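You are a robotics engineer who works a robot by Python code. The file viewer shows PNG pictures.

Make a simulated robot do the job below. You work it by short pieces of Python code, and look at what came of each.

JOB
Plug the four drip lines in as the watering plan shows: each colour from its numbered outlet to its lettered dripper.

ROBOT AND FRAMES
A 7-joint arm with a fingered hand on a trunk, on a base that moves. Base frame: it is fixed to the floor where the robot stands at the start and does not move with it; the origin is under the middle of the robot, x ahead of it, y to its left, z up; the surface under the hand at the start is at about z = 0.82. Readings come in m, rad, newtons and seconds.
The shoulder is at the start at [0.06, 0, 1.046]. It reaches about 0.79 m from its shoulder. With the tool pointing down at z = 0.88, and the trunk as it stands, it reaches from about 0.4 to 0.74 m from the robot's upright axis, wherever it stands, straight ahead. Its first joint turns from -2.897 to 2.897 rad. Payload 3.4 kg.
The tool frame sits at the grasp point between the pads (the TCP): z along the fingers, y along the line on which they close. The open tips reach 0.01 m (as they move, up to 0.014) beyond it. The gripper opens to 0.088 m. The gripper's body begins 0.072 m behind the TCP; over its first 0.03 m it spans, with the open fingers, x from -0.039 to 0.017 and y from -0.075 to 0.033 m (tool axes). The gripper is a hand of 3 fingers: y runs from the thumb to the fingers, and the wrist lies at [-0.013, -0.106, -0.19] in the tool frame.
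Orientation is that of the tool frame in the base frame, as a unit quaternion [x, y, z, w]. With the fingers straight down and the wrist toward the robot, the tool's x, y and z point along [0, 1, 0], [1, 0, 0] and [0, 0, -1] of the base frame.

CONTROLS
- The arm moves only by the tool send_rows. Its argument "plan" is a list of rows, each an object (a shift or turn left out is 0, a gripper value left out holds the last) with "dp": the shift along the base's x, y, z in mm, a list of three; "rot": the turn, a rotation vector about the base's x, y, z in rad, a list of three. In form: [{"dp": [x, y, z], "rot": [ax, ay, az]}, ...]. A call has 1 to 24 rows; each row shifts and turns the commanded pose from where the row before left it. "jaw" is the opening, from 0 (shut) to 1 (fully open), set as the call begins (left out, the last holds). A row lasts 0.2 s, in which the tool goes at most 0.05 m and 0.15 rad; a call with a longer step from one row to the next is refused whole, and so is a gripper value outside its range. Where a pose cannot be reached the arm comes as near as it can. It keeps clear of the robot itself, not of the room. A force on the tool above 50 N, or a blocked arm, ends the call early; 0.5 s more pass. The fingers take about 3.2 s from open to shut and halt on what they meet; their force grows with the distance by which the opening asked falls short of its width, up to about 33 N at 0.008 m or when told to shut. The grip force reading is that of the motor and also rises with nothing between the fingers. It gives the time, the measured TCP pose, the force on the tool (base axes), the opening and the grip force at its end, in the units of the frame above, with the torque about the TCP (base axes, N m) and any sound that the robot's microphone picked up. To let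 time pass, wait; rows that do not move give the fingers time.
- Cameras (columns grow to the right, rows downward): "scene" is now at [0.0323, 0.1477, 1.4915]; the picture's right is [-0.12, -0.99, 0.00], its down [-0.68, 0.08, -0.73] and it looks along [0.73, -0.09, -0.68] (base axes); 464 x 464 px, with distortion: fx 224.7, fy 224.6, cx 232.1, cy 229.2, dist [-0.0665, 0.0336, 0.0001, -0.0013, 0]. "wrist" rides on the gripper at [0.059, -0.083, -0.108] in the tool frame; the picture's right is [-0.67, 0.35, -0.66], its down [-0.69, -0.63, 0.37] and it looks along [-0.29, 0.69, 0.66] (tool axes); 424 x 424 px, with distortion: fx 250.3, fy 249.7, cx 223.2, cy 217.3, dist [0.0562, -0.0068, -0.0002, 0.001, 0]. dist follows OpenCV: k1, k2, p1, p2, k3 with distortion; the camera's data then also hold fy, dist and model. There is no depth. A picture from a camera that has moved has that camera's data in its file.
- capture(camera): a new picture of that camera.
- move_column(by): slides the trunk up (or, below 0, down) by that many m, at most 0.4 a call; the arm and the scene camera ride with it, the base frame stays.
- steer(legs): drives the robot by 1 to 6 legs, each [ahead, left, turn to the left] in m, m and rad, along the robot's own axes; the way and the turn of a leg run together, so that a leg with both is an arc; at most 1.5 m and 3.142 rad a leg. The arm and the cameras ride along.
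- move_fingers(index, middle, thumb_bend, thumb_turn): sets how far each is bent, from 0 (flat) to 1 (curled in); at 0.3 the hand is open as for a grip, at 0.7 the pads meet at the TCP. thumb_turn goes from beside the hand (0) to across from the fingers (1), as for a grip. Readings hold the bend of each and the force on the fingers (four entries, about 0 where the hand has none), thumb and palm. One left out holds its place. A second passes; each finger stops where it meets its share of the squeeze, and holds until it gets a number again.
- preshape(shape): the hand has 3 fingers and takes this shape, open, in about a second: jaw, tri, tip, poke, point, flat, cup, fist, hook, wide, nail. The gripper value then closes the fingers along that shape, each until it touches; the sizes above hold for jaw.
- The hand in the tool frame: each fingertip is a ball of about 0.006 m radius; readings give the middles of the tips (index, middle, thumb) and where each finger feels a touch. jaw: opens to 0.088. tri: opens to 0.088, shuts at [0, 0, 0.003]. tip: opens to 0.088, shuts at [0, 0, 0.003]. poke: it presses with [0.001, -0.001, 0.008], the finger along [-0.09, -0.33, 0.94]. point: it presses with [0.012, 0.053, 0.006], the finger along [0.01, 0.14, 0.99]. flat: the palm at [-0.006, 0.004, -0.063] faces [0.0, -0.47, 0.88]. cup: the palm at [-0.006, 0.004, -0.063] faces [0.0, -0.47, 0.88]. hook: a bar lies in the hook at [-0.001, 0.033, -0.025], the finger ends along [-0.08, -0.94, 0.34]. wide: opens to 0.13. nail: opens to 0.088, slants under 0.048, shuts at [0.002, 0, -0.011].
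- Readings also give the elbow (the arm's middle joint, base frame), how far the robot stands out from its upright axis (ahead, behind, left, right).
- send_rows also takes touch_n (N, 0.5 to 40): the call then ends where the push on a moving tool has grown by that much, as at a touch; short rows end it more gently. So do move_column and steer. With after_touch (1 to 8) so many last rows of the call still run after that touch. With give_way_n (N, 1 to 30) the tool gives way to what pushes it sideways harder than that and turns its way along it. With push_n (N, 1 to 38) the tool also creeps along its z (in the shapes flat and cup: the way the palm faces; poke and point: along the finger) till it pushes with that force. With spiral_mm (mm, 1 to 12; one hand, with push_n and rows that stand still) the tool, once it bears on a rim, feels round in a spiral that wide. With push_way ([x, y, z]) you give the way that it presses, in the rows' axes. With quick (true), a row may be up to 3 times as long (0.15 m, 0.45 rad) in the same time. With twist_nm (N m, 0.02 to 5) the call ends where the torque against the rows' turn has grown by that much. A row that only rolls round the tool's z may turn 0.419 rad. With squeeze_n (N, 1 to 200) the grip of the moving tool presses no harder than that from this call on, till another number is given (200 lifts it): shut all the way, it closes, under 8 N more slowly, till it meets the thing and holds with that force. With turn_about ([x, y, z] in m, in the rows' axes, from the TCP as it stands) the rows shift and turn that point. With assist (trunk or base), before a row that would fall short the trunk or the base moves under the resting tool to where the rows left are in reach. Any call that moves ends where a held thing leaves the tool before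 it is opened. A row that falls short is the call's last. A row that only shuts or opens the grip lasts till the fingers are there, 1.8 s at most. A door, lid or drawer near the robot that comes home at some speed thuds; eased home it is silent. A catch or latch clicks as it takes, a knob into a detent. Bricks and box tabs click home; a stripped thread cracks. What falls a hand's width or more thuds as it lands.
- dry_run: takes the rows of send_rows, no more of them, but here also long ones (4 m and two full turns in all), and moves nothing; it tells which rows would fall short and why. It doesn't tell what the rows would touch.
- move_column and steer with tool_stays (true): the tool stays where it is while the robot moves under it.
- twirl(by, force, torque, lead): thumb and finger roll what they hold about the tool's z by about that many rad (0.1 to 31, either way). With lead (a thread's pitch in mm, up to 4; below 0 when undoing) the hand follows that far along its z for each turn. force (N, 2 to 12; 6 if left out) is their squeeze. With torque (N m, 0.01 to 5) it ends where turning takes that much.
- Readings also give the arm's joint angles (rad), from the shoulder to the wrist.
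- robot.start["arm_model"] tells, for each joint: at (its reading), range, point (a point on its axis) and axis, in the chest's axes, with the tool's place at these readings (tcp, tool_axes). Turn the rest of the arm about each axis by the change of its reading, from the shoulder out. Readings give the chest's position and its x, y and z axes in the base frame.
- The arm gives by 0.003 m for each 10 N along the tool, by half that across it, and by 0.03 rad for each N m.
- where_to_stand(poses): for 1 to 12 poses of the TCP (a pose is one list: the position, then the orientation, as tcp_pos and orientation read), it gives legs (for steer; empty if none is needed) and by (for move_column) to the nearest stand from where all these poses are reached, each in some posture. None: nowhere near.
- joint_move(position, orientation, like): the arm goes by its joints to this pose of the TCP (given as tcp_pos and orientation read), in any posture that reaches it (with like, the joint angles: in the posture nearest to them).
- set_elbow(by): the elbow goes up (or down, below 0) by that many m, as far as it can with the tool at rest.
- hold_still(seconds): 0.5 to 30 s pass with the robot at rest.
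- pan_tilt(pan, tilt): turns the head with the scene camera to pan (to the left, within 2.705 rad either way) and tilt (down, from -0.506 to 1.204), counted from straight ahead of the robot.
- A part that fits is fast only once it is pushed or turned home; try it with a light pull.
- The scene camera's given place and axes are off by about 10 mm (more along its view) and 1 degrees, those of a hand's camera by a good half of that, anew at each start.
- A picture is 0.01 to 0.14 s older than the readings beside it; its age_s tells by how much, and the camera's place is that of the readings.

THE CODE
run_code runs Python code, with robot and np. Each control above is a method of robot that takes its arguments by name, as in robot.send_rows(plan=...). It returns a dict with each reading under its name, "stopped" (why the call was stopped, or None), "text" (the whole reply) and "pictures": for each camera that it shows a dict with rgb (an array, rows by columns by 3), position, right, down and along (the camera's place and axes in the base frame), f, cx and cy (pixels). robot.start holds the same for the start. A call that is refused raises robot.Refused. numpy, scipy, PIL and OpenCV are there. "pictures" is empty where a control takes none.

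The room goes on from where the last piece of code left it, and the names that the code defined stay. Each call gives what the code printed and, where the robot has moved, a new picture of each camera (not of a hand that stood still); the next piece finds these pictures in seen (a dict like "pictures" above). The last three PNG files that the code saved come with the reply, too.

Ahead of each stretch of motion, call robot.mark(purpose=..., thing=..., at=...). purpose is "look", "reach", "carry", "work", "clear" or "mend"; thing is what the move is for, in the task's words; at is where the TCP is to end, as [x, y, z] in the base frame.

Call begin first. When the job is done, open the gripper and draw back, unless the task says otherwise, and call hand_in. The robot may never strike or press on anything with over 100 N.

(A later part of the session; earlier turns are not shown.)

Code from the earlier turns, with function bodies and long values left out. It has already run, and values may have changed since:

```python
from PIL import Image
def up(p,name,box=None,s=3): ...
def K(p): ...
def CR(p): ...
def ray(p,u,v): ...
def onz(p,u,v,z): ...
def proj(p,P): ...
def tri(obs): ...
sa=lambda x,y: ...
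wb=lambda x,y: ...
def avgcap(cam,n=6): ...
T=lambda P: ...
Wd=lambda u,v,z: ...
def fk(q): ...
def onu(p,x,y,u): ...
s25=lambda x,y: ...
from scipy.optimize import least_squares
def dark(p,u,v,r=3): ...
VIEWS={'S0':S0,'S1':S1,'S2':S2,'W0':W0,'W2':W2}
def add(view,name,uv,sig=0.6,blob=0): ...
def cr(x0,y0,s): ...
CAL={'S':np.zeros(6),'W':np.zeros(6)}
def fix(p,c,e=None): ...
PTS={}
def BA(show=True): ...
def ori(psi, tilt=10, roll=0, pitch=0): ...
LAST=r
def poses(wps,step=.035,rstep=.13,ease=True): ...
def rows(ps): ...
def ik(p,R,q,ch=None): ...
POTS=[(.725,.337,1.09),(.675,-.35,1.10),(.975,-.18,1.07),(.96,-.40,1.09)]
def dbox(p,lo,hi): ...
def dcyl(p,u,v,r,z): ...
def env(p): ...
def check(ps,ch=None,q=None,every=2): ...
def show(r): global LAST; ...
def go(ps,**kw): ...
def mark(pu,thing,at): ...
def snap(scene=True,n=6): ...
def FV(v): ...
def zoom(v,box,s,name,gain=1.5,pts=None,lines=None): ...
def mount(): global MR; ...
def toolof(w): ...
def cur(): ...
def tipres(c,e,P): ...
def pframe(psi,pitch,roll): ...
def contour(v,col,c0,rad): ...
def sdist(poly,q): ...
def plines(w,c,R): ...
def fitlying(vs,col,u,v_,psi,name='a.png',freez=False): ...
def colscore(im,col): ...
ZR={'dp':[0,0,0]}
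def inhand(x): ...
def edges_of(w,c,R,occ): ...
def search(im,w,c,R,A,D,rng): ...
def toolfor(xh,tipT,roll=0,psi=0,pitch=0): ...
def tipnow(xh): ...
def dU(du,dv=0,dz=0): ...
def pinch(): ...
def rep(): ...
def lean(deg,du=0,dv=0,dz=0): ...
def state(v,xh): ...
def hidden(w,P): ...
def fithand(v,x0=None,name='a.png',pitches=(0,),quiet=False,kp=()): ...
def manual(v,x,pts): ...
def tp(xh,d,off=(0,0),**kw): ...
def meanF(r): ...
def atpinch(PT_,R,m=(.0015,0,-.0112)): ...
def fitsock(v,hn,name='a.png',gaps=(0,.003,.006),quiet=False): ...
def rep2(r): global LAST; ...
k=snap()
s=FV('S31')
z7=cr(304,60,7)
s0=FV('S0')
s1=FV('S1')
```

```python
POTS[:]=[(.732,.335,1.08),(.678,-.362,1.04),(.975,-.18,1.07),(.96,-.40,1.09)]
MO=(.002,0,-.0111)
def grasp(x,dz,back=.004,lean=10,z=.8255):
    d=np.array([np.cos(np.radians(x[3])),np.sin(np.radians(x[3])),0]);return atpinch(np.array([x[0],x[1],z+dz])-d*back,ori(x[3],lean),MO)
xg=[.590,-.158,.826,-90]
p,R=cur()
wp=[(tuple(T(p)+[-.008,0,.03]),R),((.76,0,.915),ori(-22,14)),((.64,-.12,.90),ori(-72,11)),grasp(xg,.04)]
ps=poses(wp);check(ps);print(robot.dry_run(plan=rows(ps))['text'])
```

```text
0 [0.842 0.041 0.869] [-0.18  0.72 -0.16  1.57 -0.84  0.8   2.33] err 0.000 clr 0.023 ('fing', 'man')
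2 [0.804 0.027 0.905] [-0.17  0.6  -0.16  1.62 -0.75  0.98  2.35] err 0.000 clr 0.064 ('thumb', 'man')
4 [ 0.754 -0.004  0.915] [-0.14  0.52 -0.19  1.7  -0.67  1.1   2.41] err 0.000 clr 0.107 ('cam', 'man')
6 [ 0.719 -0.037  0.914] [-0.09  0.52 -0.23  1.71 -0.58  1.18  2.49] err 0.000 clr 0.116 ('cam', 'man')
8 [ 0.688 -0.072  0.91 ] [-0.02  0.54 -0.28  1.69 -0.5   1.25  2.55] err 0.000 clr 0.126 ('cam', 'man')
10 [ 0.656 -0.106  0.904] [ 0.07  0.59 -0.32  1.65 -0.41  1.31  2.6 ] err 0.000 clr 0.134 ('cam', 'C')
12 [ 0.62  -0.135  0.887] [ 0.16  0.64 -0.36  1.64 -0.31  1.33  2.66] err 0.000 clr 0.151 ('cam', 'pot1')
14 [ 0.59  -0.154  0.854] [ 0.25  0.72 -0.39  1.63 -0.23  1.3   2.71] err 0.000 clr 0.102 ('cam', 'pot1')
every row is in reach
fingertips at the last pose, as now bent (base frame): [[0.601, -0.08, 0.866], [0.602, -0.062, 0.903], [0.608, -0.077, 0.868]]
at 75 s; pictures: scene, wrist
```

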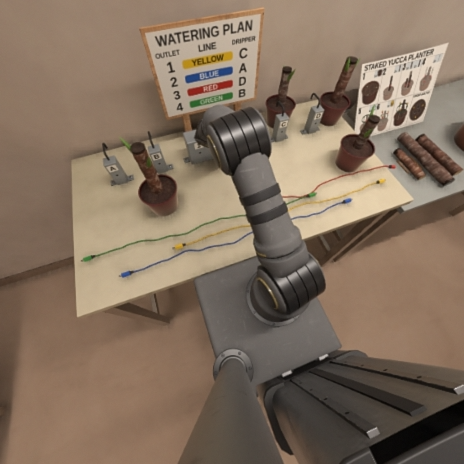

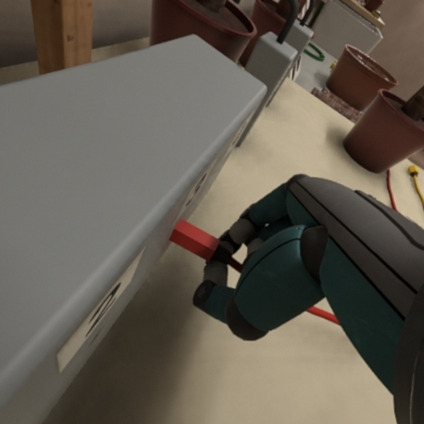

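```python
mark('clear','red drip line, plug in outlet 3',wp[0][0])
show(robot.send_rows(plan=[ZR],jaw=.27))
mark('reach','green drip line, right plug',grasp(xg,0)[0])
if LAST['gripper_width']>.018:
    go(poses(wp));k=snap()
    zoom('W%d'%k,(0,0,424,424),3,'b.png',1.4);zoom('S%d'%k,(180,110,400,260),6,'c.png',1.2)
    xg=fitlying(['W%d'%k],'green',.59,-.158,-90)
```

```text
t 76.6 stop None | T [0.842  0.043  0.8535] x [0.9506 0.0025 0.3103] z [ 0.3103 -0.0034 -0.9506] F [ 0.  -0.7  0.3] w 0.0251 g 0.1 [0.1, 0.0, 0.1, 0.0, 0.0, 0.0]
  q [-0.182, 0.756, -0.162, 1.557, -0.848, 0.787, 2.358] chest [0.2566 0.1207 1.0454] elbow [0.5164 0.1525 1.2105] tips [[0.0025, 0.0183, -0.0098], [-0.0081, -0.0022, -0.0396], [0.0018, -0.0188, -0.0113]]
  > mean force: [-0.69, 0.09, -0.57]
  > joints allow a turn about the tool's z of: [1.571, -0.698]
t 80.3 stop None | T [ 0.5865 -0.1523  0.8556] x [-0.0036 -0.9848  0.1738] z [ 0.0015 -0.1738 -0.9848] F [ 0.1 -0.1  0.8] w 0.0242 g 0.1 [0.0, 0.0, 0.0, 0.0, 0.1, 0.0]
  q [0.241, 0.717, -0.394, 1.644, -0.225, 1.299, 2.71] chest [0.2559 0.1203 1.0446] elbow [0.5027 0.0616 1.2212] tips [[0.0025, 0.0183, -0.0098], [-0.0081, -0.0022, -0.0396], [0.0012, -0.0186, -0.0116]]
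  > joints allow a turn about the tool's z of: [1.396, -2.269]
view 32
['W32'] [  0.592   -0.1552   0.8261 -86.0374] inl 0.6
at 80 s; pictures: scene, wrist, b.png, c.png, a.png
```

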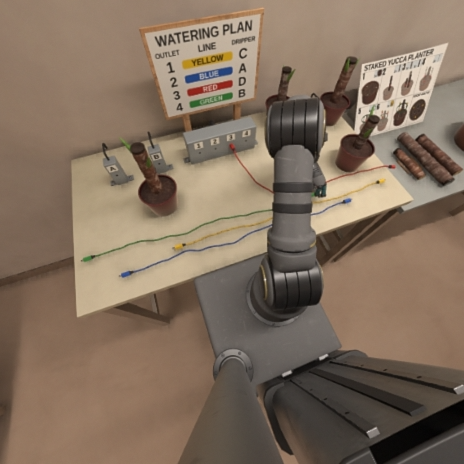

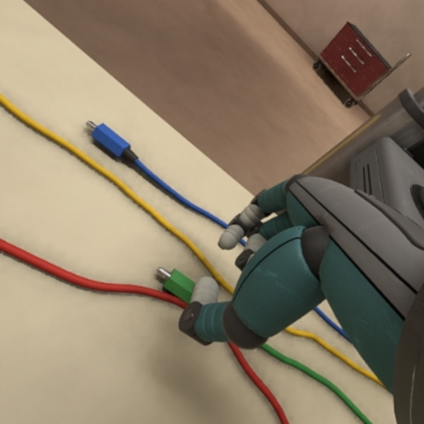

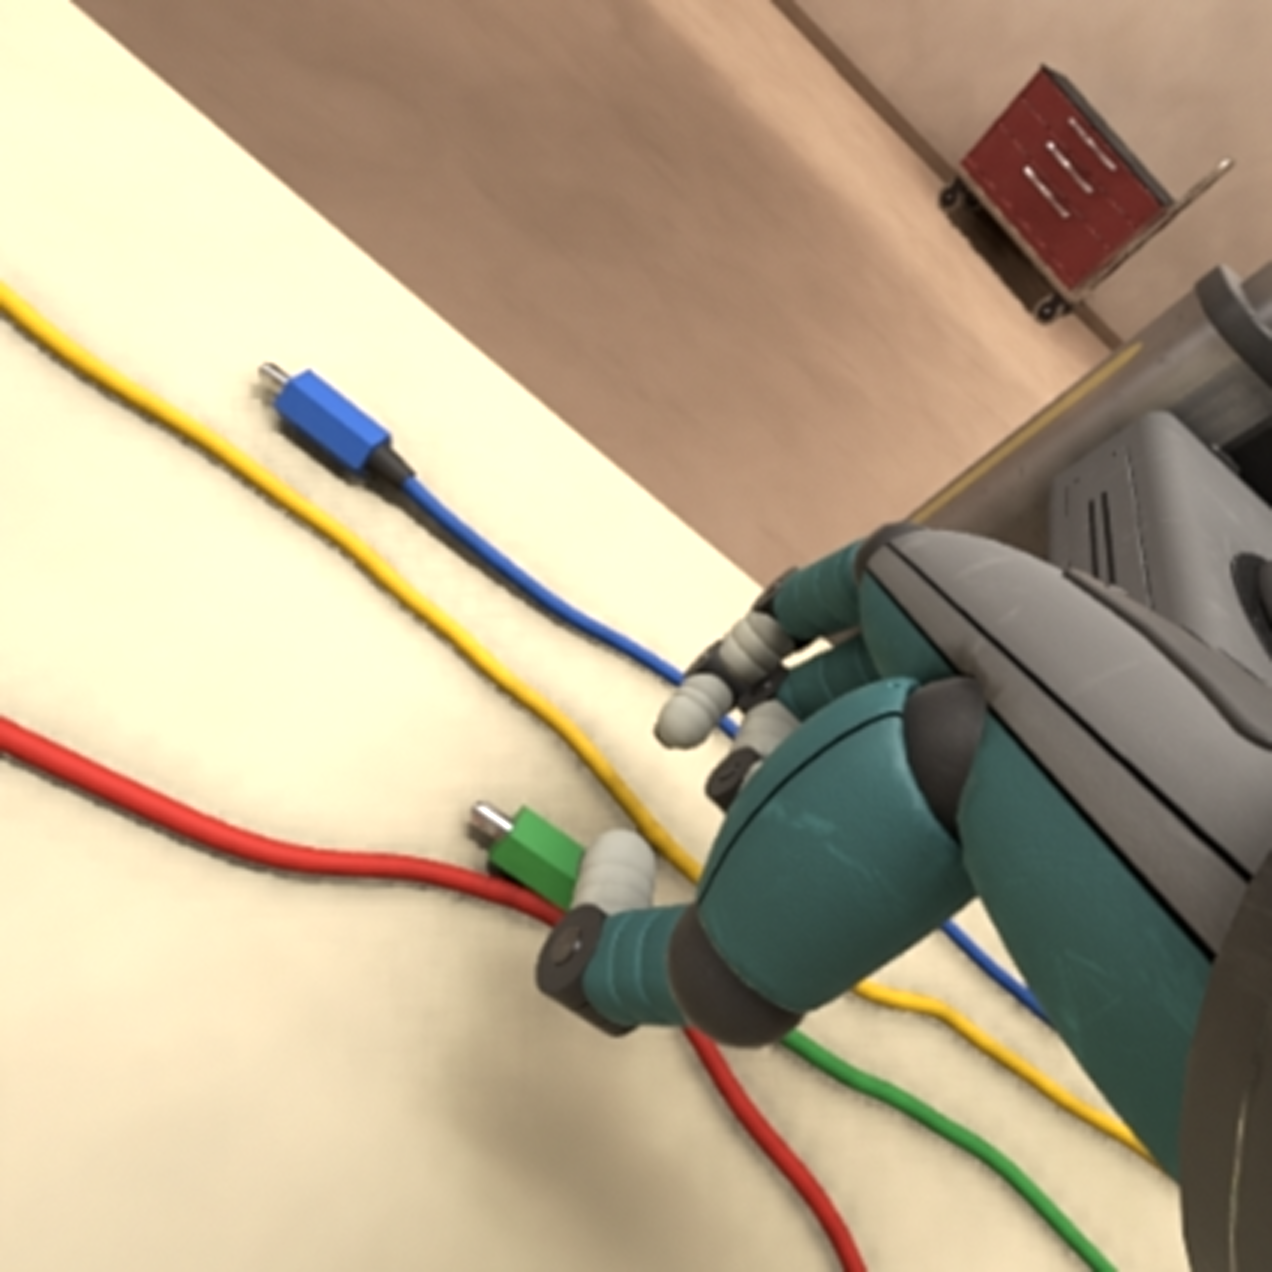

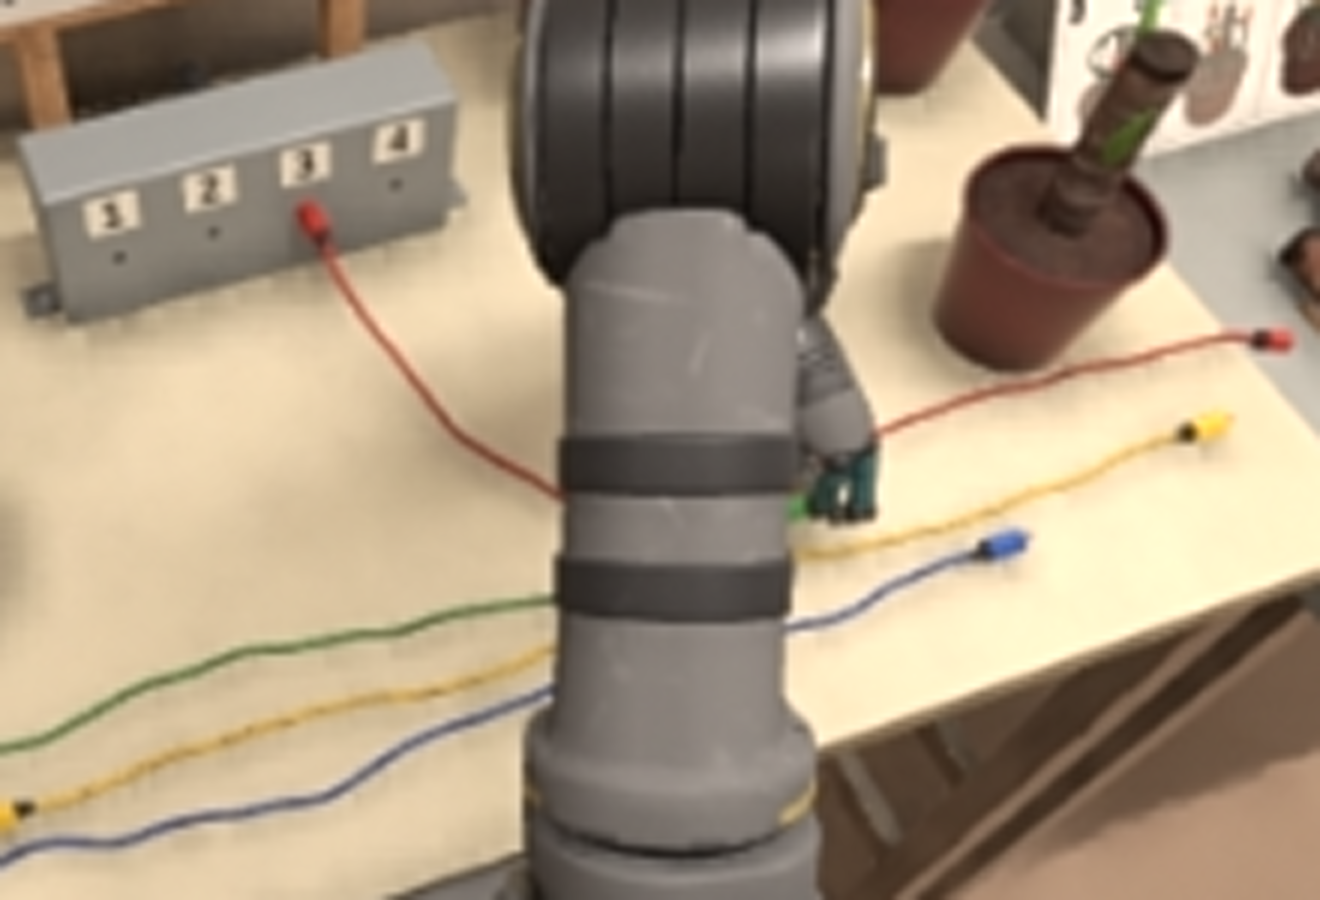

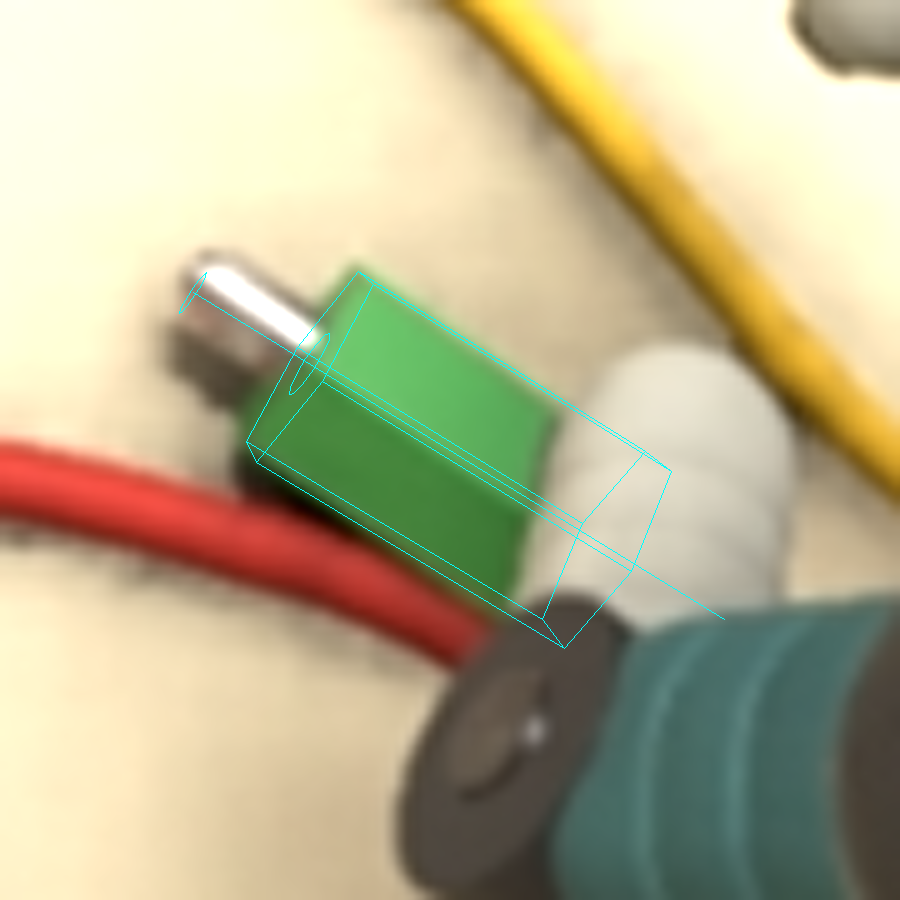

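```python
def fitfree(v,x0,name='a.png',zfix=True,rolls=(0,),sig=(.0002,.3,.5)):
    # x: u,v,z,psi,pitch,roll
    w=fix(VIEWS[v],CAL['W']);p,Rt=toolof(VIEWS[v]);tips=np.array(VIEWS[v]['r']['fingertips']);x0=np.r_[x0,0,0][:6]
    q0_=np.clip(proj(w,Wd(*x0[:3]))[0].astype(int),70,424-70)-70
    tq=proj(w,p+Rt@tips[2])[0]-q0_;im=VIEWS[v]['rgbf'][q0_[1]:q0_[1]+140,q0_[0]:q0_[0]+140];w0=w;w=dict(w);w['cx']-=q0_[0];w['cy']-=q0_[1]
    occ=lambda q:np.hypot(*(q-tq))<16 or (-19<q[0]-tq[0] and q[1]>tq[1]) or (q[0]+q0_[0]-236)>(285-q0_[1]-q[1])*.45
    wp=lambda x:(Wd(*x[:3]),pframe(*x[3:]))
    def run(xi,rngs):
        x=np.array(xi,float)
        for rng in rngs:
            c,R=wp(x);A,D=edges_of(w,c,R,occ);e,n,wt,gm=search(im,w,c,R,A,D,rng)
            def res(x):
                c,R=wp(x);return np.r_[((proj(w,c+A@R.T)-e)*n).sum(1)*wt/.5,np.repeat([(x[2]-x0[2])/sig[0],(x[4]-x0[4])/sig[1],x[5]/sig[2]],4)/2]
            s=least_squares(res,x,x_scale=[.001]*3+[2]*3,loss='cauchy',f_scale=1.5,max_nfev=15);x=s.x
        return (np.minimum(gm,20)*np.exp(-(s.fun[:len(A)]/np.maximum(wt,.01)*.5/.6)**2)*(wt>0)).sum(),x,s
    score,x,s=max([run(np.r_[x0[:5],ro],(3,2,2,1.5)) for ro in rolls],key=lambda t:t[0]);c,R=wp(x)
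    if name:
        q=np.clip(proj(w0,c)[0].astype(int),40,384);box=(q[0]-40,q[1]-40,q[0]+40,q[1]+40);Image.fromarray(np.hstack([zoom(v,box,8,None,1.5),zoom(v,box,8,None,1.5,lines=plines(w0,c,R))])).save(name)
    print(v,x,'score %.0f'%score);return x
xg=fitfree('W32',xg+[0,-.0007,0,0])
w=FV('W32');Rp=pframe(xg[3],0,0)
for n,a in [('red',(420,868)),('red',(480,885)),('red',(520,898)),('red',(550,914)),('yel',(600,765)),('yel',(640,815)),('yel',(690,868))]:
    print(n,Rp.T@(onz(w,*wb(*a),.8217)-Wd(*xg[:3])))
xb=fitlying(['W32'],'blue',.526,-.265,-90,None);xb=fitfree('W32',xb,'b.png')
```

```text
W32 [  0.5923  -0.1563   0.8261 -88.4938  -0.1496   0.1257] score 890
red [ 0.0226  0.0149 -0.0044]
red [ 0.01    0.0111 -0.0044]
red [ 0.0009  0.0088 -0.0044]
red [-0.0068  0.0081 -0.0044]
yel [-0.001  -0.0314 -0.0044]
yel [-0.0164 -0.0261 -0.0044]
yel [-0.0345 -0.0218 -0.0044]
['W32'] [  0.528   -0.2617   0.8261 -92.0312] inl 0.71
W32 [  0.5283  -0.2617   0.826  -90.0618   0.1017  -0.2703] score 1476
at 80 s; pictures: a.png, b.png
```

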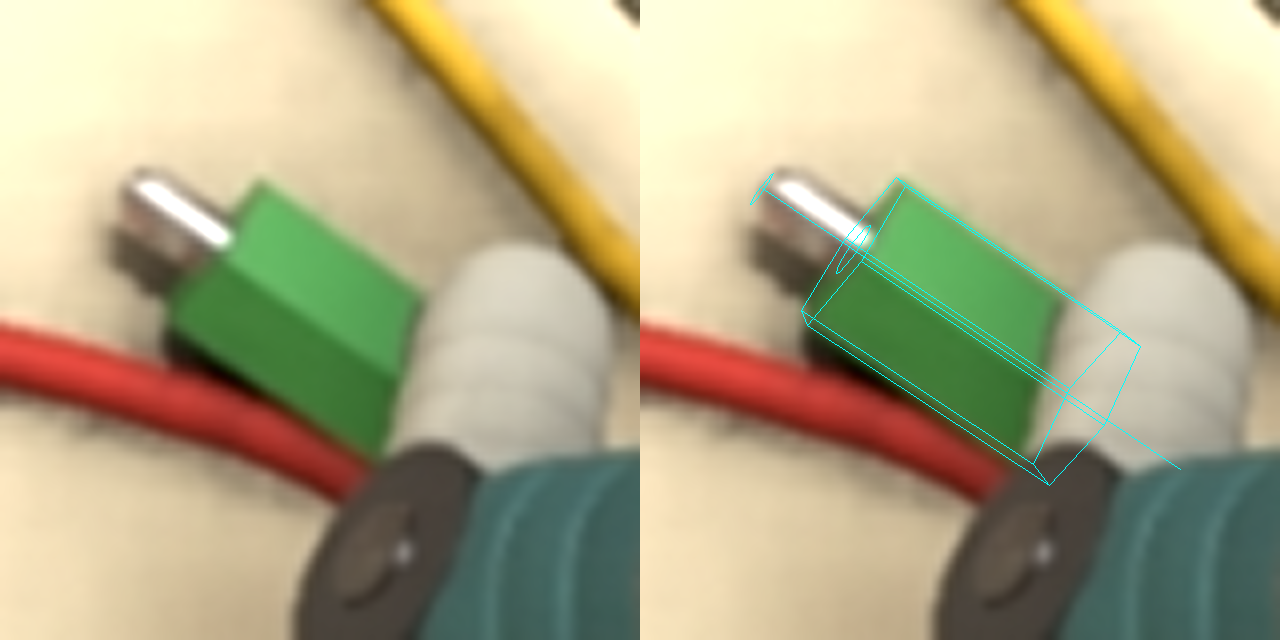

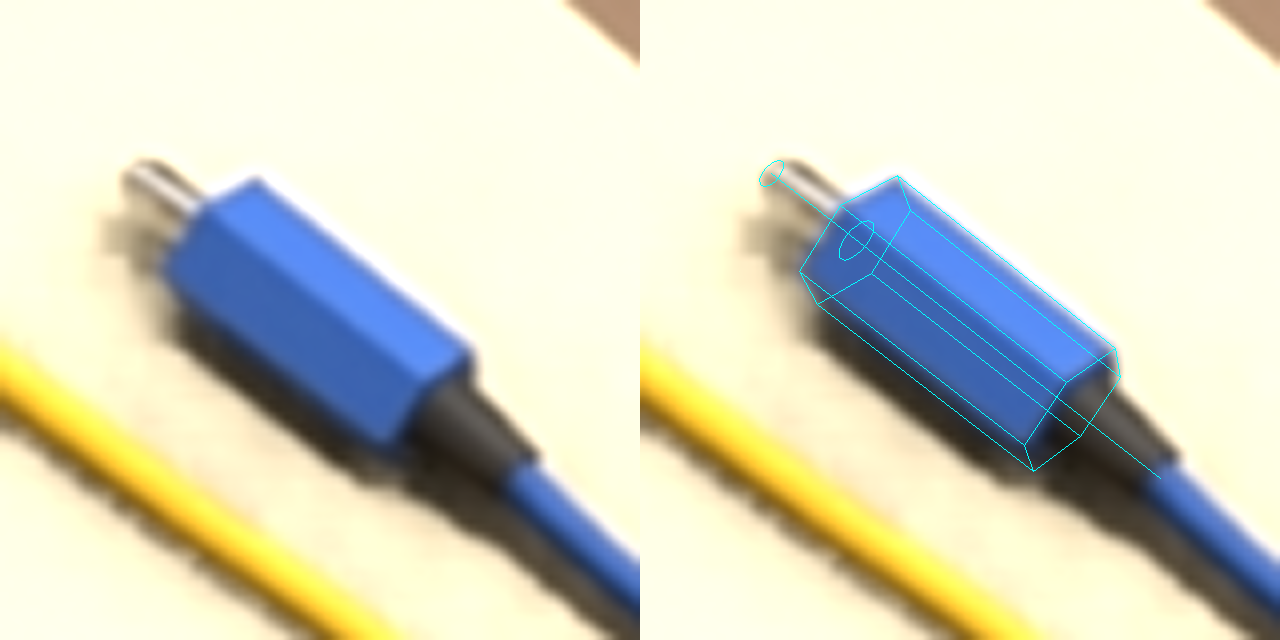

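```python
def down_and_shut(x,shift=(0,0),back=.004,lean=10):
    x=np.array(x,float);x[:2]+=shift
    t=grasp(x,.0012,back,lean);t0=grasp(x,.012,back,lean)
    go(poses([t0,t],step=.012))
    for i in range(3):
        r=robot.send_rows(plan=[ZR]*3,push_n=3)
        if r['finger forces'][0]+r['finger forces'][4]>1.0:break
    show(r);print(T(cur()[0]+pinch()))
    r=show(robot.send_rows(plan=[ZR]*2,push_n=3,jaw=0,squeeze_n=5));print(T(cur()[0]+pinch()))
    k=snap(False);return k
k=down_and_shut(xg,(.001,0));xh=fithand('W%d'%k,pitches=(-10,))
```

```text
t 81.7 stop None | T [ 0.5921 -0.1508  0.8168] x [ 0.0267 -0.9845  0.1731] z [-0.0044 -0.1733 -0.9849] F [ 0.4 -0.9  0.8] w 0.0242 g 0.1 [0.0, 0.0, 0.0, 0.1, 0.0, 0.0]
  q [0.243, 0.82, -0.377, 1.618, -0.211, 1.23, 2.723] chest [0.256  0.1203 1.0446] elbow [0.5186 0.058  1.2014] tips [[0.0025, 0.0183, -0.0098], [-0.0081, -0.0022, -0.0396], [0.0012, -0.0186, -0.0116]]
  > joints allow a turn about the tool's z of: [1.396, -2.269]
t 83.3 stop None | T [ 0.5905 -0.1524  0.8157] x [ 0.0282 -0.9845  0.1732] z [-0.0042 -0.1734 -0.9848] F [-1.2 -0.2  3.1] w 0.0238 g 0.0 [0.0, 0.0, 0.0, 0.0, 1.4, 0.0]
  q [0.243, 0.826, -0.377, 1.616, -0.211, 1.227, 2.723] chest [0.2558 0.1203 1.0447] elbow [0.5191 0.0547 1.1983] tips [[0.0014, 0.0178, -0.0104], [-0.0081, -0.0022, -0.0396], [0.0009, -0.0197, -0.0116]]
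  > mean force: [-0.47, -0.36, 2.8]
  > touch: [-, -, [-0.0018, -0.0152, -0.0049]]
  > joints allow a turn about the tool's z of: [1.396, -1.571]
[ 0.5961 -0.1525  0.8254]
t 85.7 stop None | T [ 0.5905 -0.1522  0.8158] x [ 0.0267 -0.9845  0.1731] z [-0.0044 -0.1733 -0.9849] F [-2.6  0.3  3.5] w 0.0114 g 5.2 [2.0, 0.0, 0.0, 0.0, 2.1, 0.1]
  q [0.243, 0.826, -0.377, 1.614, -0.209, 1.229, 2.723] chest [0.2557 0.1204 1.0446] elbow [0.5191 0.0547 1.1983] tips [[0.0035, 0.0119, -0.0111], [-0.0082, -0.0031, -0.0464], [0.0024, -0.0101, -0.0141]]
  > mean force: [-1.4, 0.25, 2.76]
  > touch: [[0.0034, 0.0086, -0.0123], -, [0.0033, -0.0055, -0.0151]]
  > joints allow a turn about the tool's z of: [1.396, -1.571]
[ 0.5943 -0.1539  0.8274]
view 33
W33 inhand [ 0.0069  0.0012 -0.0158 -0.1959 -7.9816  6.339 ] sd [0.0002 0.0002 0.0003 0.6875 0.8049 0.7849] score 1186 mid [ 0.0029  0.0011 -0.0126] yaw0 2.9
at 86 s; pictures: scene, wrist, a.png
```

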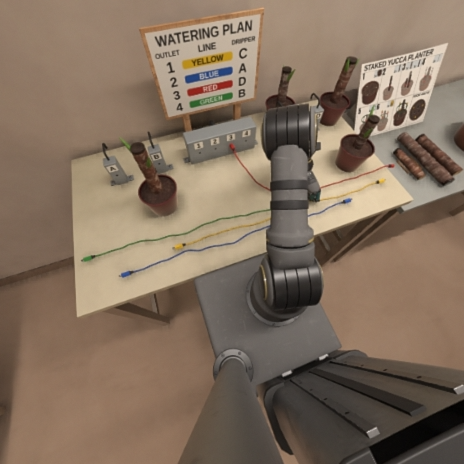

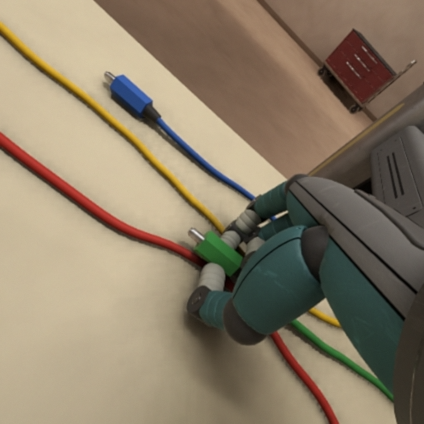

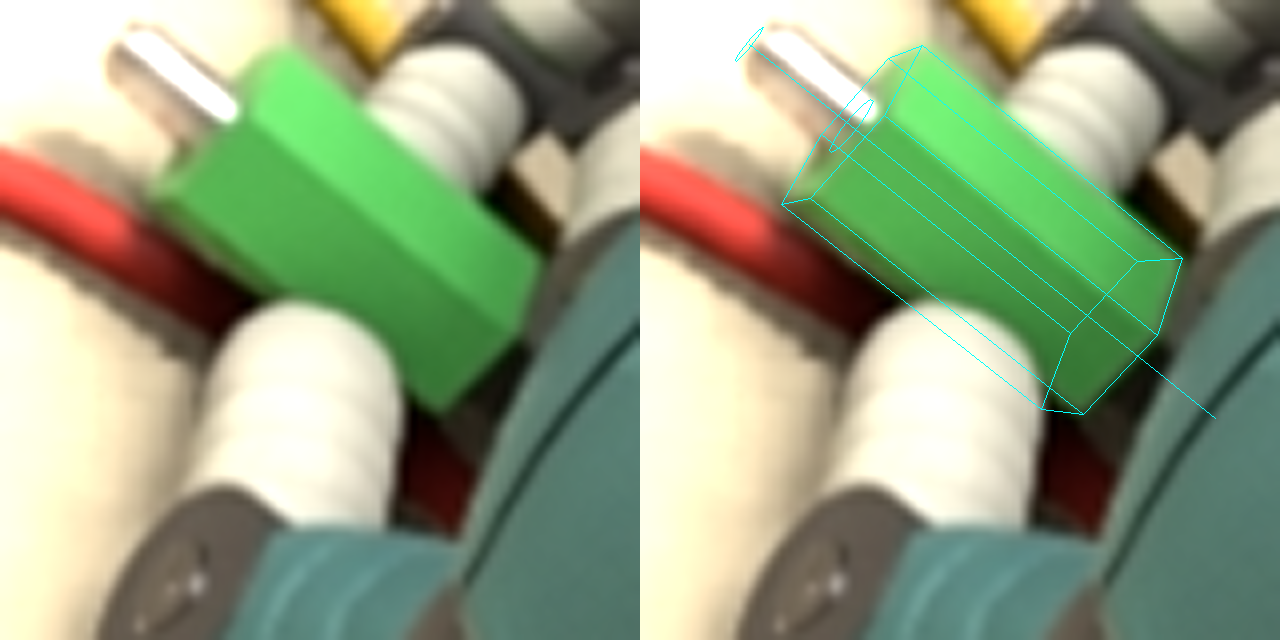

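```python
h=T(PTS['h4']);mark('carry','green drip line, plug to outlet 4',tuple(h+[-.03,0,-.011]))
r=show(robot.send_rows(plan=[{'dp':[0,0,6]}]*2))
k=snap(False);xh=fithand('W%d'%k,pitches=(-10,))
```

```text
t 86.8 stop None | T [ 0.5924 -0.1514  0.8261] x [ 0.025  -0.9851  0.1704] z [-0.0016 -0.1705 -0.9854] F [-0.2  1.  -1.3] w 0.0108 g 4.8 [2.6, 0.1, 0.0, 0.0, 2.4, 0.0]
  q [0.236, 0.798, -0.384, 1.62, -0.213, 1.248, 2.716] chest [0.256  0.1203 1.0446] elbow [0.5139 0.0596 1.2053] tips [[0.0035, 0.0119, -0.0111], [-0.0077, -0.0013, -0.0484], [0.0024, -0.0101, -0.0141]]
  > touch: [[0.0034, 0.0069, -0.0133], -, [0.002, -0.0059, -0.0144]]
  > joints allow a turn about the tool's z of: [1.396, -1.745]
view 34
W34 inhand [ 0.0067  0.0011 -0.016   0.4423 -5.9652  4.12  ] sd [0.0002 0.0002 0.0003 0.6151 0.6739 0.8143] score 1221 mid [ 0.0029  0.0011 -0.0126] yaw0 2.9
at 87 s; pictures: scene, wrist, a.png
```

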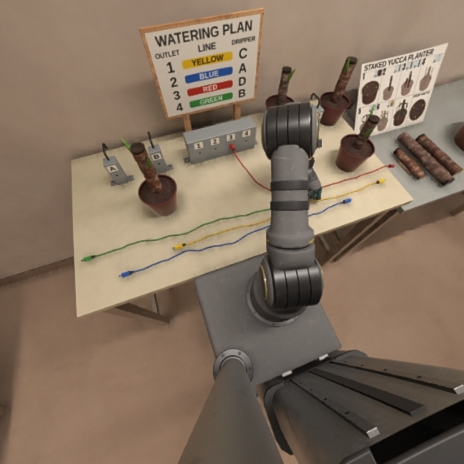

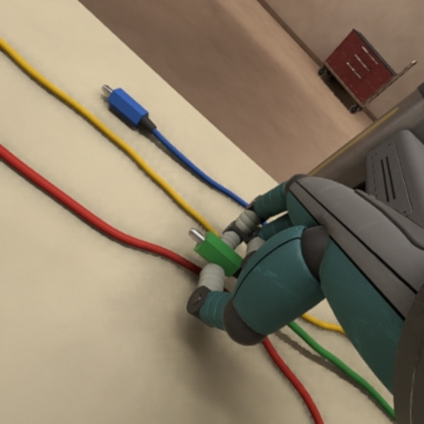

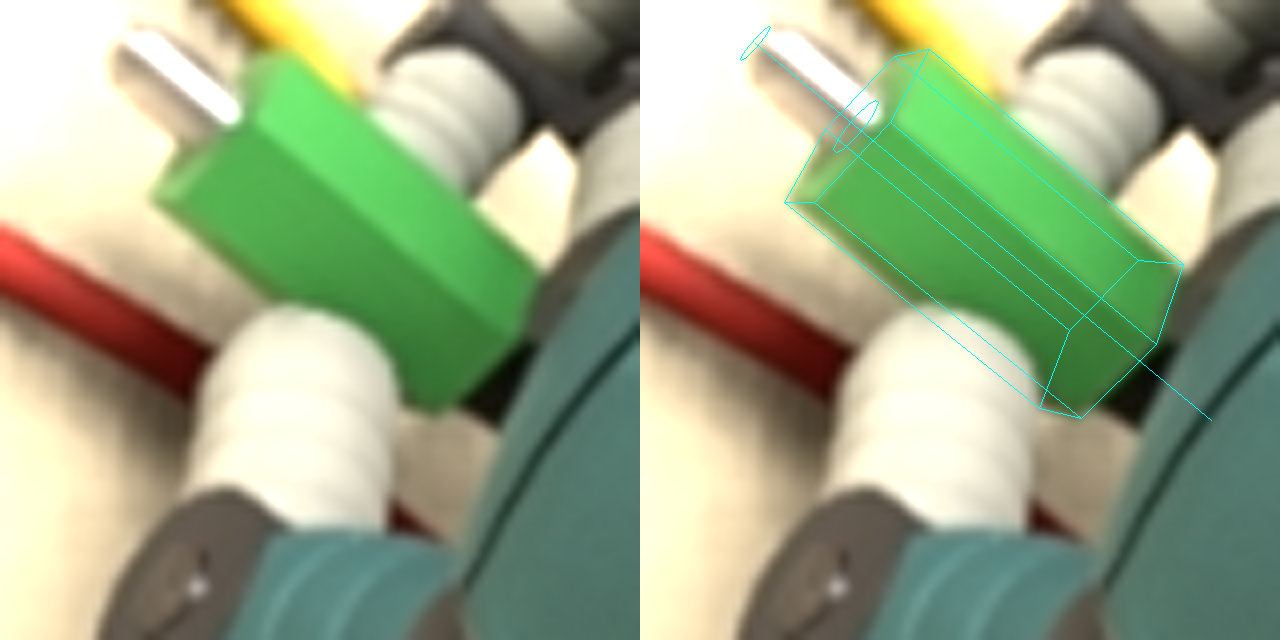

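```python
r=show(robot.send_rows(plan=[{'dp':[0,0,4]}]*3,jaw=0,squeeze_n=14))
k=snap(False);xh=fithand('W%d'%k,pitches=(-6,))
```

```text
t 87.9 stop None | T [ 0.5916 -0.1514  0.8401] x [ 0.0237 -0.9851  0.1706] z [-0.0017 -0.1706 -0.9853] F [ 0.9 -0.6  1.1] w 0.0057 g 13.8 [8.7, 1.6, 0.1, 0.1, 9.5, 0.0]
  q [0.229, 0.766, -0.393, 1.628, -0.218, 1.271, 2.707] chest [0.2559 0.1203 1.0446] elbow [0.5078 0.064  1.2118] tips [[0.0032, 0.0072, -0.0117], [-0.0079, -0.0017, -0.0494], [0.0034, -0.0067, -0.0128]]
  > touch: [[0.0031, 0.0048, -0.0139], [-0.0047, 0.0045, -0.0267], [0.0026, -0.0041, -0.0154]]
  > joints allow a turn about the tool's z of: [1.396, -2.269]
view 35
W35 inhand [  0.0045   0.0008  -0.0132 -11.3544 -10.3631 -29.2895] sd [0.0002 0.0003 0.0004 1.5091 1.7356 1.2627] score 505 mid [ 0.0033  0.0004 -0.0123] yaw0 -0.8
at 88 s; pictures: scene, wrist, a.png
```

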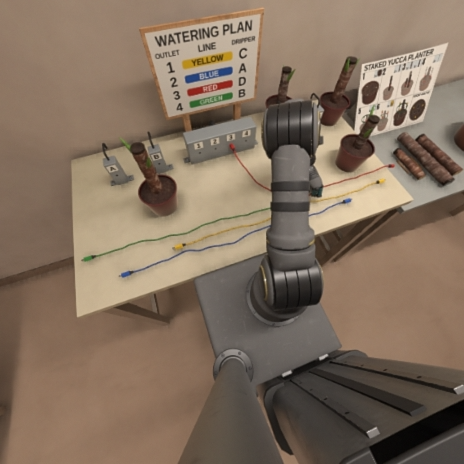

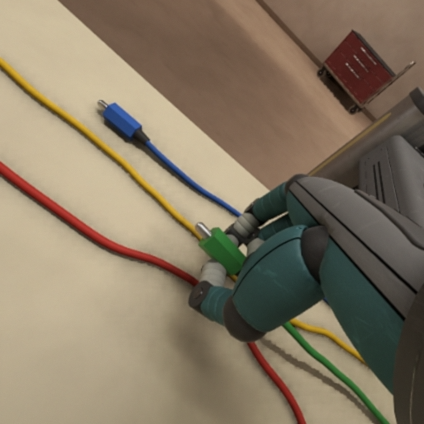

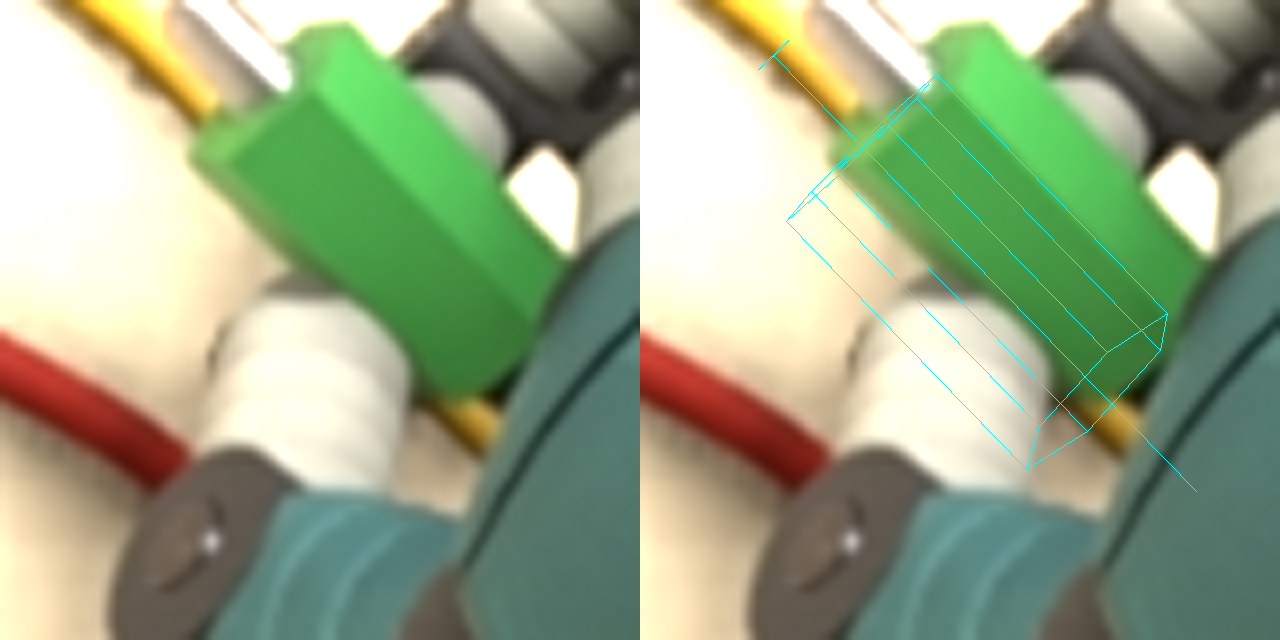

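```python
xd=[.715,-.085,.826,-30]
t=grasp(xd,.003);mark('mend','green drip line, right plug',t[0])
ps=poses([((.605,-.148,.865),ori(-82,10)),((.68,-.105,.86),ori(-42,10)),grasp(xd,.016),t],step=.02,rstep=.11);check(ps,every=5)
go(ps)
k=snap(False);zoom('W%d'%k,(130,170,310,350),5,'b.png',1.4)
if not LAST['stopped']:
    show(robot.send_rows(plan=[ZR],jaw=.29));k=snap();zoom('W%d'%k,(130,170,310,350),5,'c.png',1.4)
    xg=fitlying(['W%d'%k],'green',xd[0],xd[1],xd[3],None);xg=fitfree('W%d'%k,xg,sig=(.0005,2,5))
```

```text
0 [ 0.596 -0.151  0.847] [ 0.22  0.74 -0.39  1.63 -0.23  1.28  2.69] err 0.000 clr 0.106 ('cam', 'pot1')
5 [ 0.644 -0.128  0.864] [ 0.09  0.64 -0.35  1.72 -0.44  1.14  2.52] err 0.000 clr 0.127 ('cam', 'C')
10 [ 0.706 -0.087  0.843] [-0.01  0.67 -0.28  1.74 -0.61  0.95  2.41] err 0.000 clr 0.074 ('cam', 'man')
12 [ 0.711 -0.083  0.817] [-0.02  0.73 -0.28  1.75 -0.65  0.87  2.42] err 0.000 clr 0.062 ('cam', 'man')
t 91.3 stop None | T [ 0.7105 -0.0826  0.8184] x [ 0.8546 -0.4893  0.1739] z [ 0.153  -0.0827 -0.9848] F [ 1.5 -0.3  0.7] w 0.0056 g 13.8 [8.7, 1.6, 0.1, 0.0, 9.4, 0.0]
  q [-0.009, 0.724, -0.279, 1.756, -0.649, 0.859, 2.421] chest [0.2559 0.1215 1.0459] elbow [0.5114 0.1145 1.2195] tips [[0.0026, 0.0076, -0.0126], [-0.0076, -0.0021, -0.0502], [0.0034, -0.0067, -0.0128]]
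  > touch: [[0.0031, 0.0051, -0.0134], [-0.0049, 0.0052, -0.026], [0.003, -0.0047, -0.0145]]
  > joints allow a turn about the tool's z of: [1.92, -0.698]
view 36
t 92.6 stop None | T [ 0.7102 -0.0829  0.8179] x [ 0.8546 -0.4893  0.1739] z [ 0.153  -0.0827 -0.9848] F [ 0.1 -0.3 -0.3] w 0.0253 g 0.1 [0.0, 0.0, 0.0, 0.0, 0.0, 0.0]
  q [-0.009, 0.724, -0.281, 1.758, -0.651, 0.855, 2.421] chest [0.256  0.1216 1.0459] elbow [0.5114 0.1145 1.2195] tips [[0.0014, 0.0182, -0.0102], [-0.0083, -0.0026, -0.0407], [0.001, -0.019, -0.012]]
  > mean force: [-0.07, -0.19, -0.05]
  > joints allow a turn about the tool's z of: [1.92, -0.698]
view 37
['W37'] [  0.7146  -0.0938   0.8261 -29.5904] inl 0.82
W37 [  0.7151  -0.0936   0.8264 -30.1187  -0.5432  -0.0875] score 1355
at 93 s; pictures: scene, wrist, b.png, c.png, a.png
```

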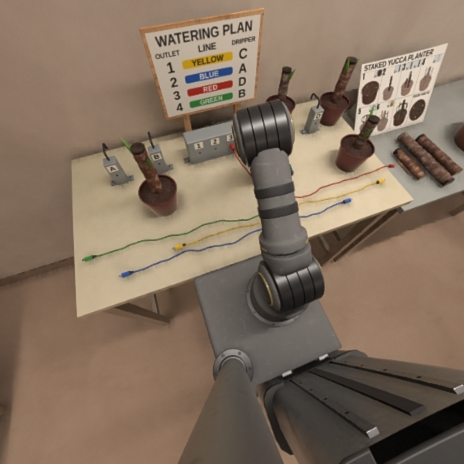

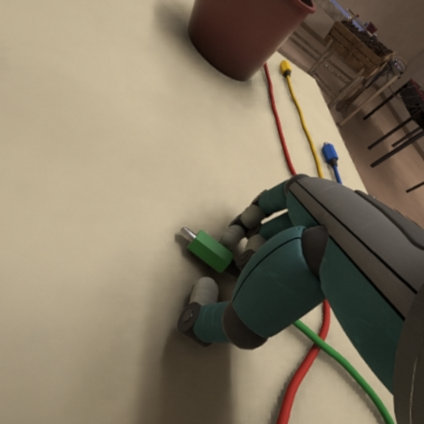

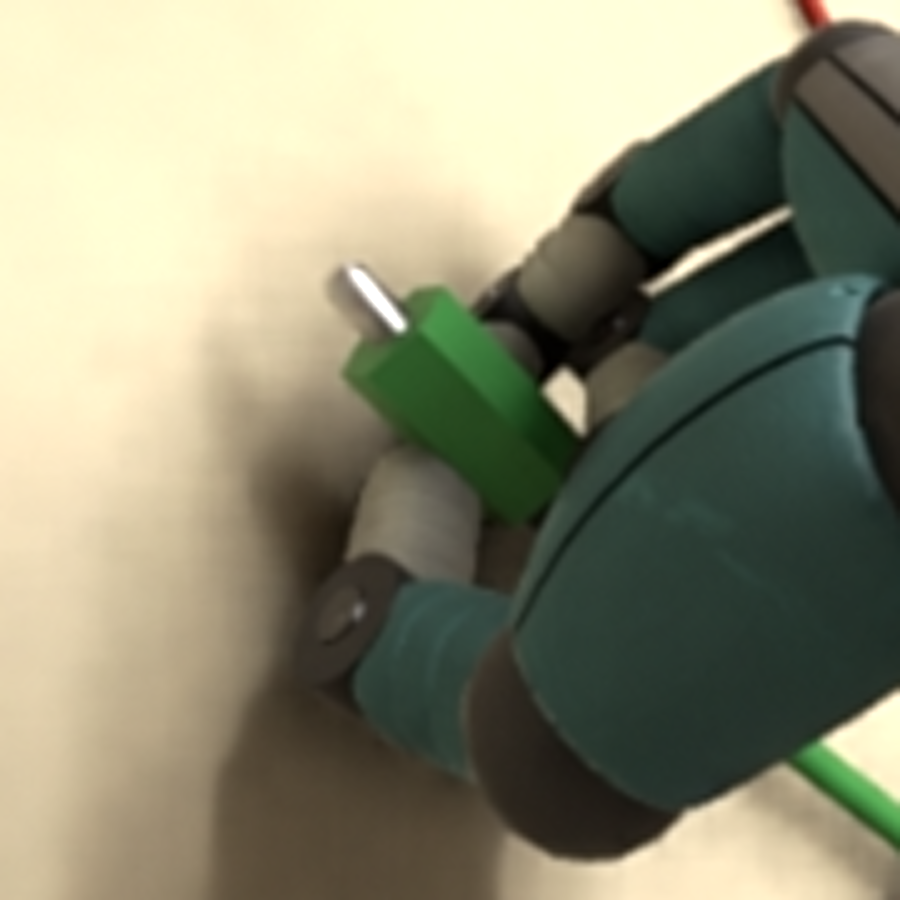

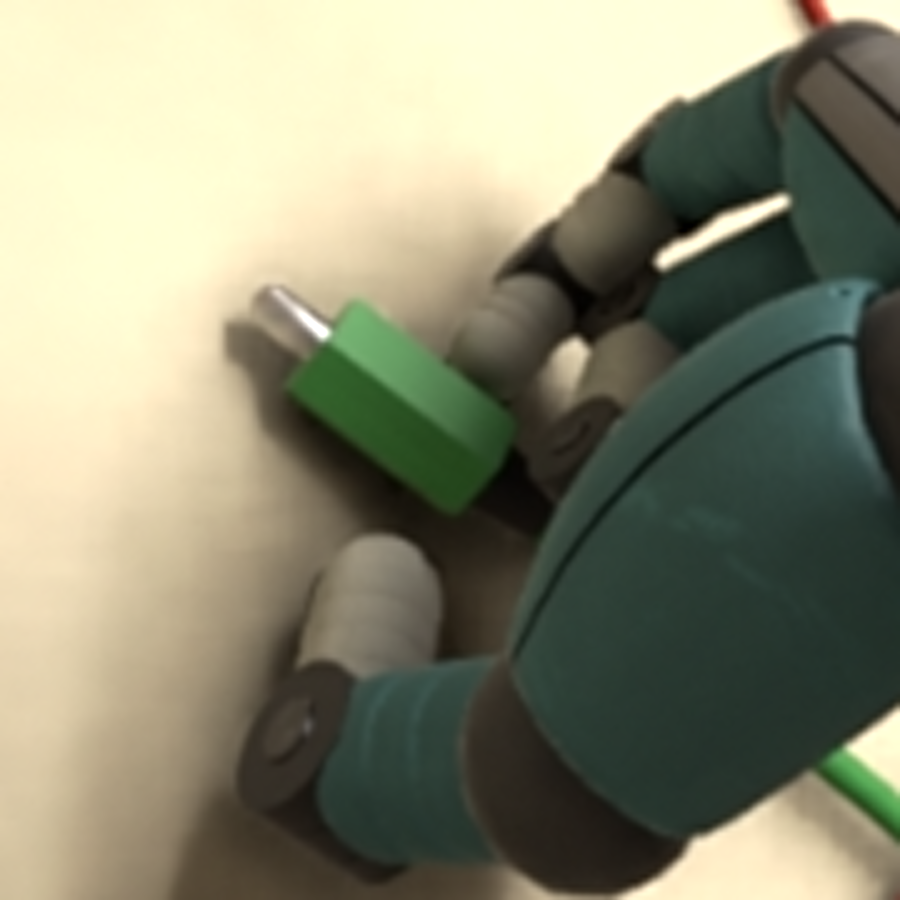

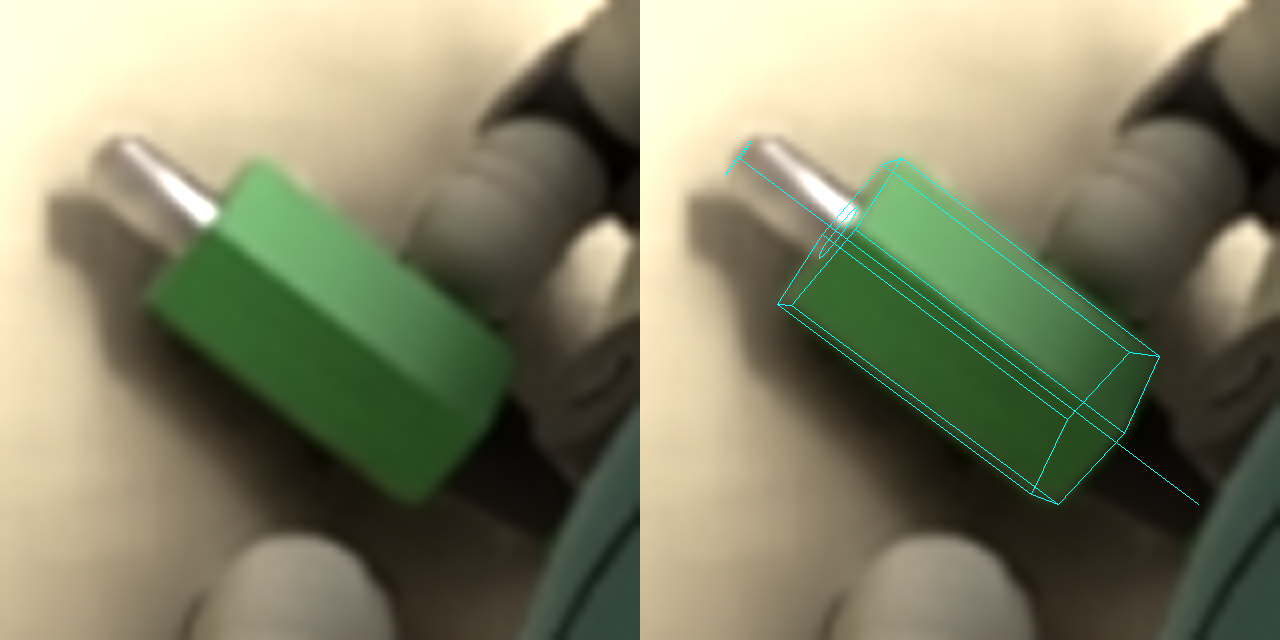

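```python
def grasp(x,dz,back=.004,lean=10,z=.8255,roll=1):
    d=np.array([np.cos(np.radians(x[3])),np.sin(np.radians(x[3])),0]);return atpinch(np.array([x[0],x[1],z+dz])-d*back,ori(x[3],lean,roll),MO)
def down_and_shut(x,shift=(0,0),back=.004,lean=10,via=True):
    x=np.array(x,float);x[:2]+=shift
    t=grasp(x,.0012,back,lean);t0=grasp(x,.012,back,lean)
    go(poses([t0,t] if via else [t],step=.012))
    for i in range(3):
        r=robot.send_rows(plan=[ZR]*3,push_n=3)
        if r['finger forces'][0]+r['finger forces'][4]>1.0:break
    show(r);print(T(cur()[0]+pinch()))
    r=show(robot.send_rows(plan=[ZR]*2,push_n=3,jaw=0,squeeze_n=5));print(T(cur()[0]+pinch()))
    k=snap(False);return k
k=down_and_shut(xg,via=False);xh=fithand('W%d'%k,pitches=(-10,))
```

```text
t 93.4 stop None | T [ 0.7093 -0.0895  0.8161] x [ 0.8503 -0.4975  0.1715] z [ 0.1566 -0.072  -0.985 ] F [ 0.4  0.7 -0.3] w 0.0253 g 0.1 [0.1, 0.0, 0.0, 0.0, 0.0, 0.0]
  q [0.014, 0.728, -0.278, 1.745, -0.637, 0.848, 2.4] chest [0.2559 0.1215 1.0459] elbow [0.5162 0.1088 1.2208] tips [[0.0014, 0.0182, -0.0102], [-0.0079, -0.0032, -0.0407], [0.001, -0.019, -0.012]]
  > joints allow a turn about the tool's z of: [1.92, -0.698]
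t 94.1 stop None | T [ 0.7115 -0.0906  0.8154] x [ 0.849  -0.4991  0.1734] z [ 0.1583 -0.0728 -0.9847] F [-1.5  0.4  1.5] w 0.0254 g 0.0 [1.8, 0.0, 0.0, 0.1, 0.0, 0.1]
  q [0.014, 0.735, -0.278, 1.742, -0.637, 0.846, 2.402] chest [0.2558 0.1216 1.0459] elbow [0.5146 0.1088 1.2167] tips [[0.0014, 0.0182, -0.0102], [-0.0079, -0.0032, -0.0407], [0.001, -0.019, -0.012]]
  > mean force: [0.13, 0.28, 0.29]
  > touch: [[-0.0016, 0.0154, -0.0047], -, -]
  > joints allow a turn about the tool's z of: [1.92, -0.698]
[ 0.7116 -0.0904  0.8262]
t 95.7 stop None | T [ 0.7109 -0.0904  0.8137] x [ 0.849  -0.4991  0.1734] z [ 0.1583 -0.0728 -0.9847] F [-0.9  1.4  2.9] w 0.0104 g 4.6 [4.9, 0.1, 0.0, 0.0, 6.1, 0.0]
  q [0.014, 0.737, -0.278, 1.74, -0.635, 0.845, 2.402] chest [0.2557 0.1217 1.0459] elbow [0.5168 0.1098 1.2199] tips [[0.0036, 0.0093, -0.0108], [-0.0075, -0.0028, -0.0452], [0.0015, -0.0141, -0.0125]]
  > mean force: [-0.49, -0.09, 2.09]
  > touch: [[0.0027, 0.0072, -0.0105], -, [0.0009, -0.0092, -0.0087]]
  > joints allow a turn about the tool's z of: [1.92, -0.698]
[ 0.7137 -0.0898  0.8261]
view 38
W38 inhand [  0.0063  -0.0015  -0.0125   0.9408 -13.1449  -7.09  ] sd [0.0003 0.0005 0.0006 1.2595 1.6325 1.0059] score 1132 mid [ 0.0026 -0.0022 -0.0117] yaw0 5.1
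at 96 s; pictures: scene, wrist, a.png
```

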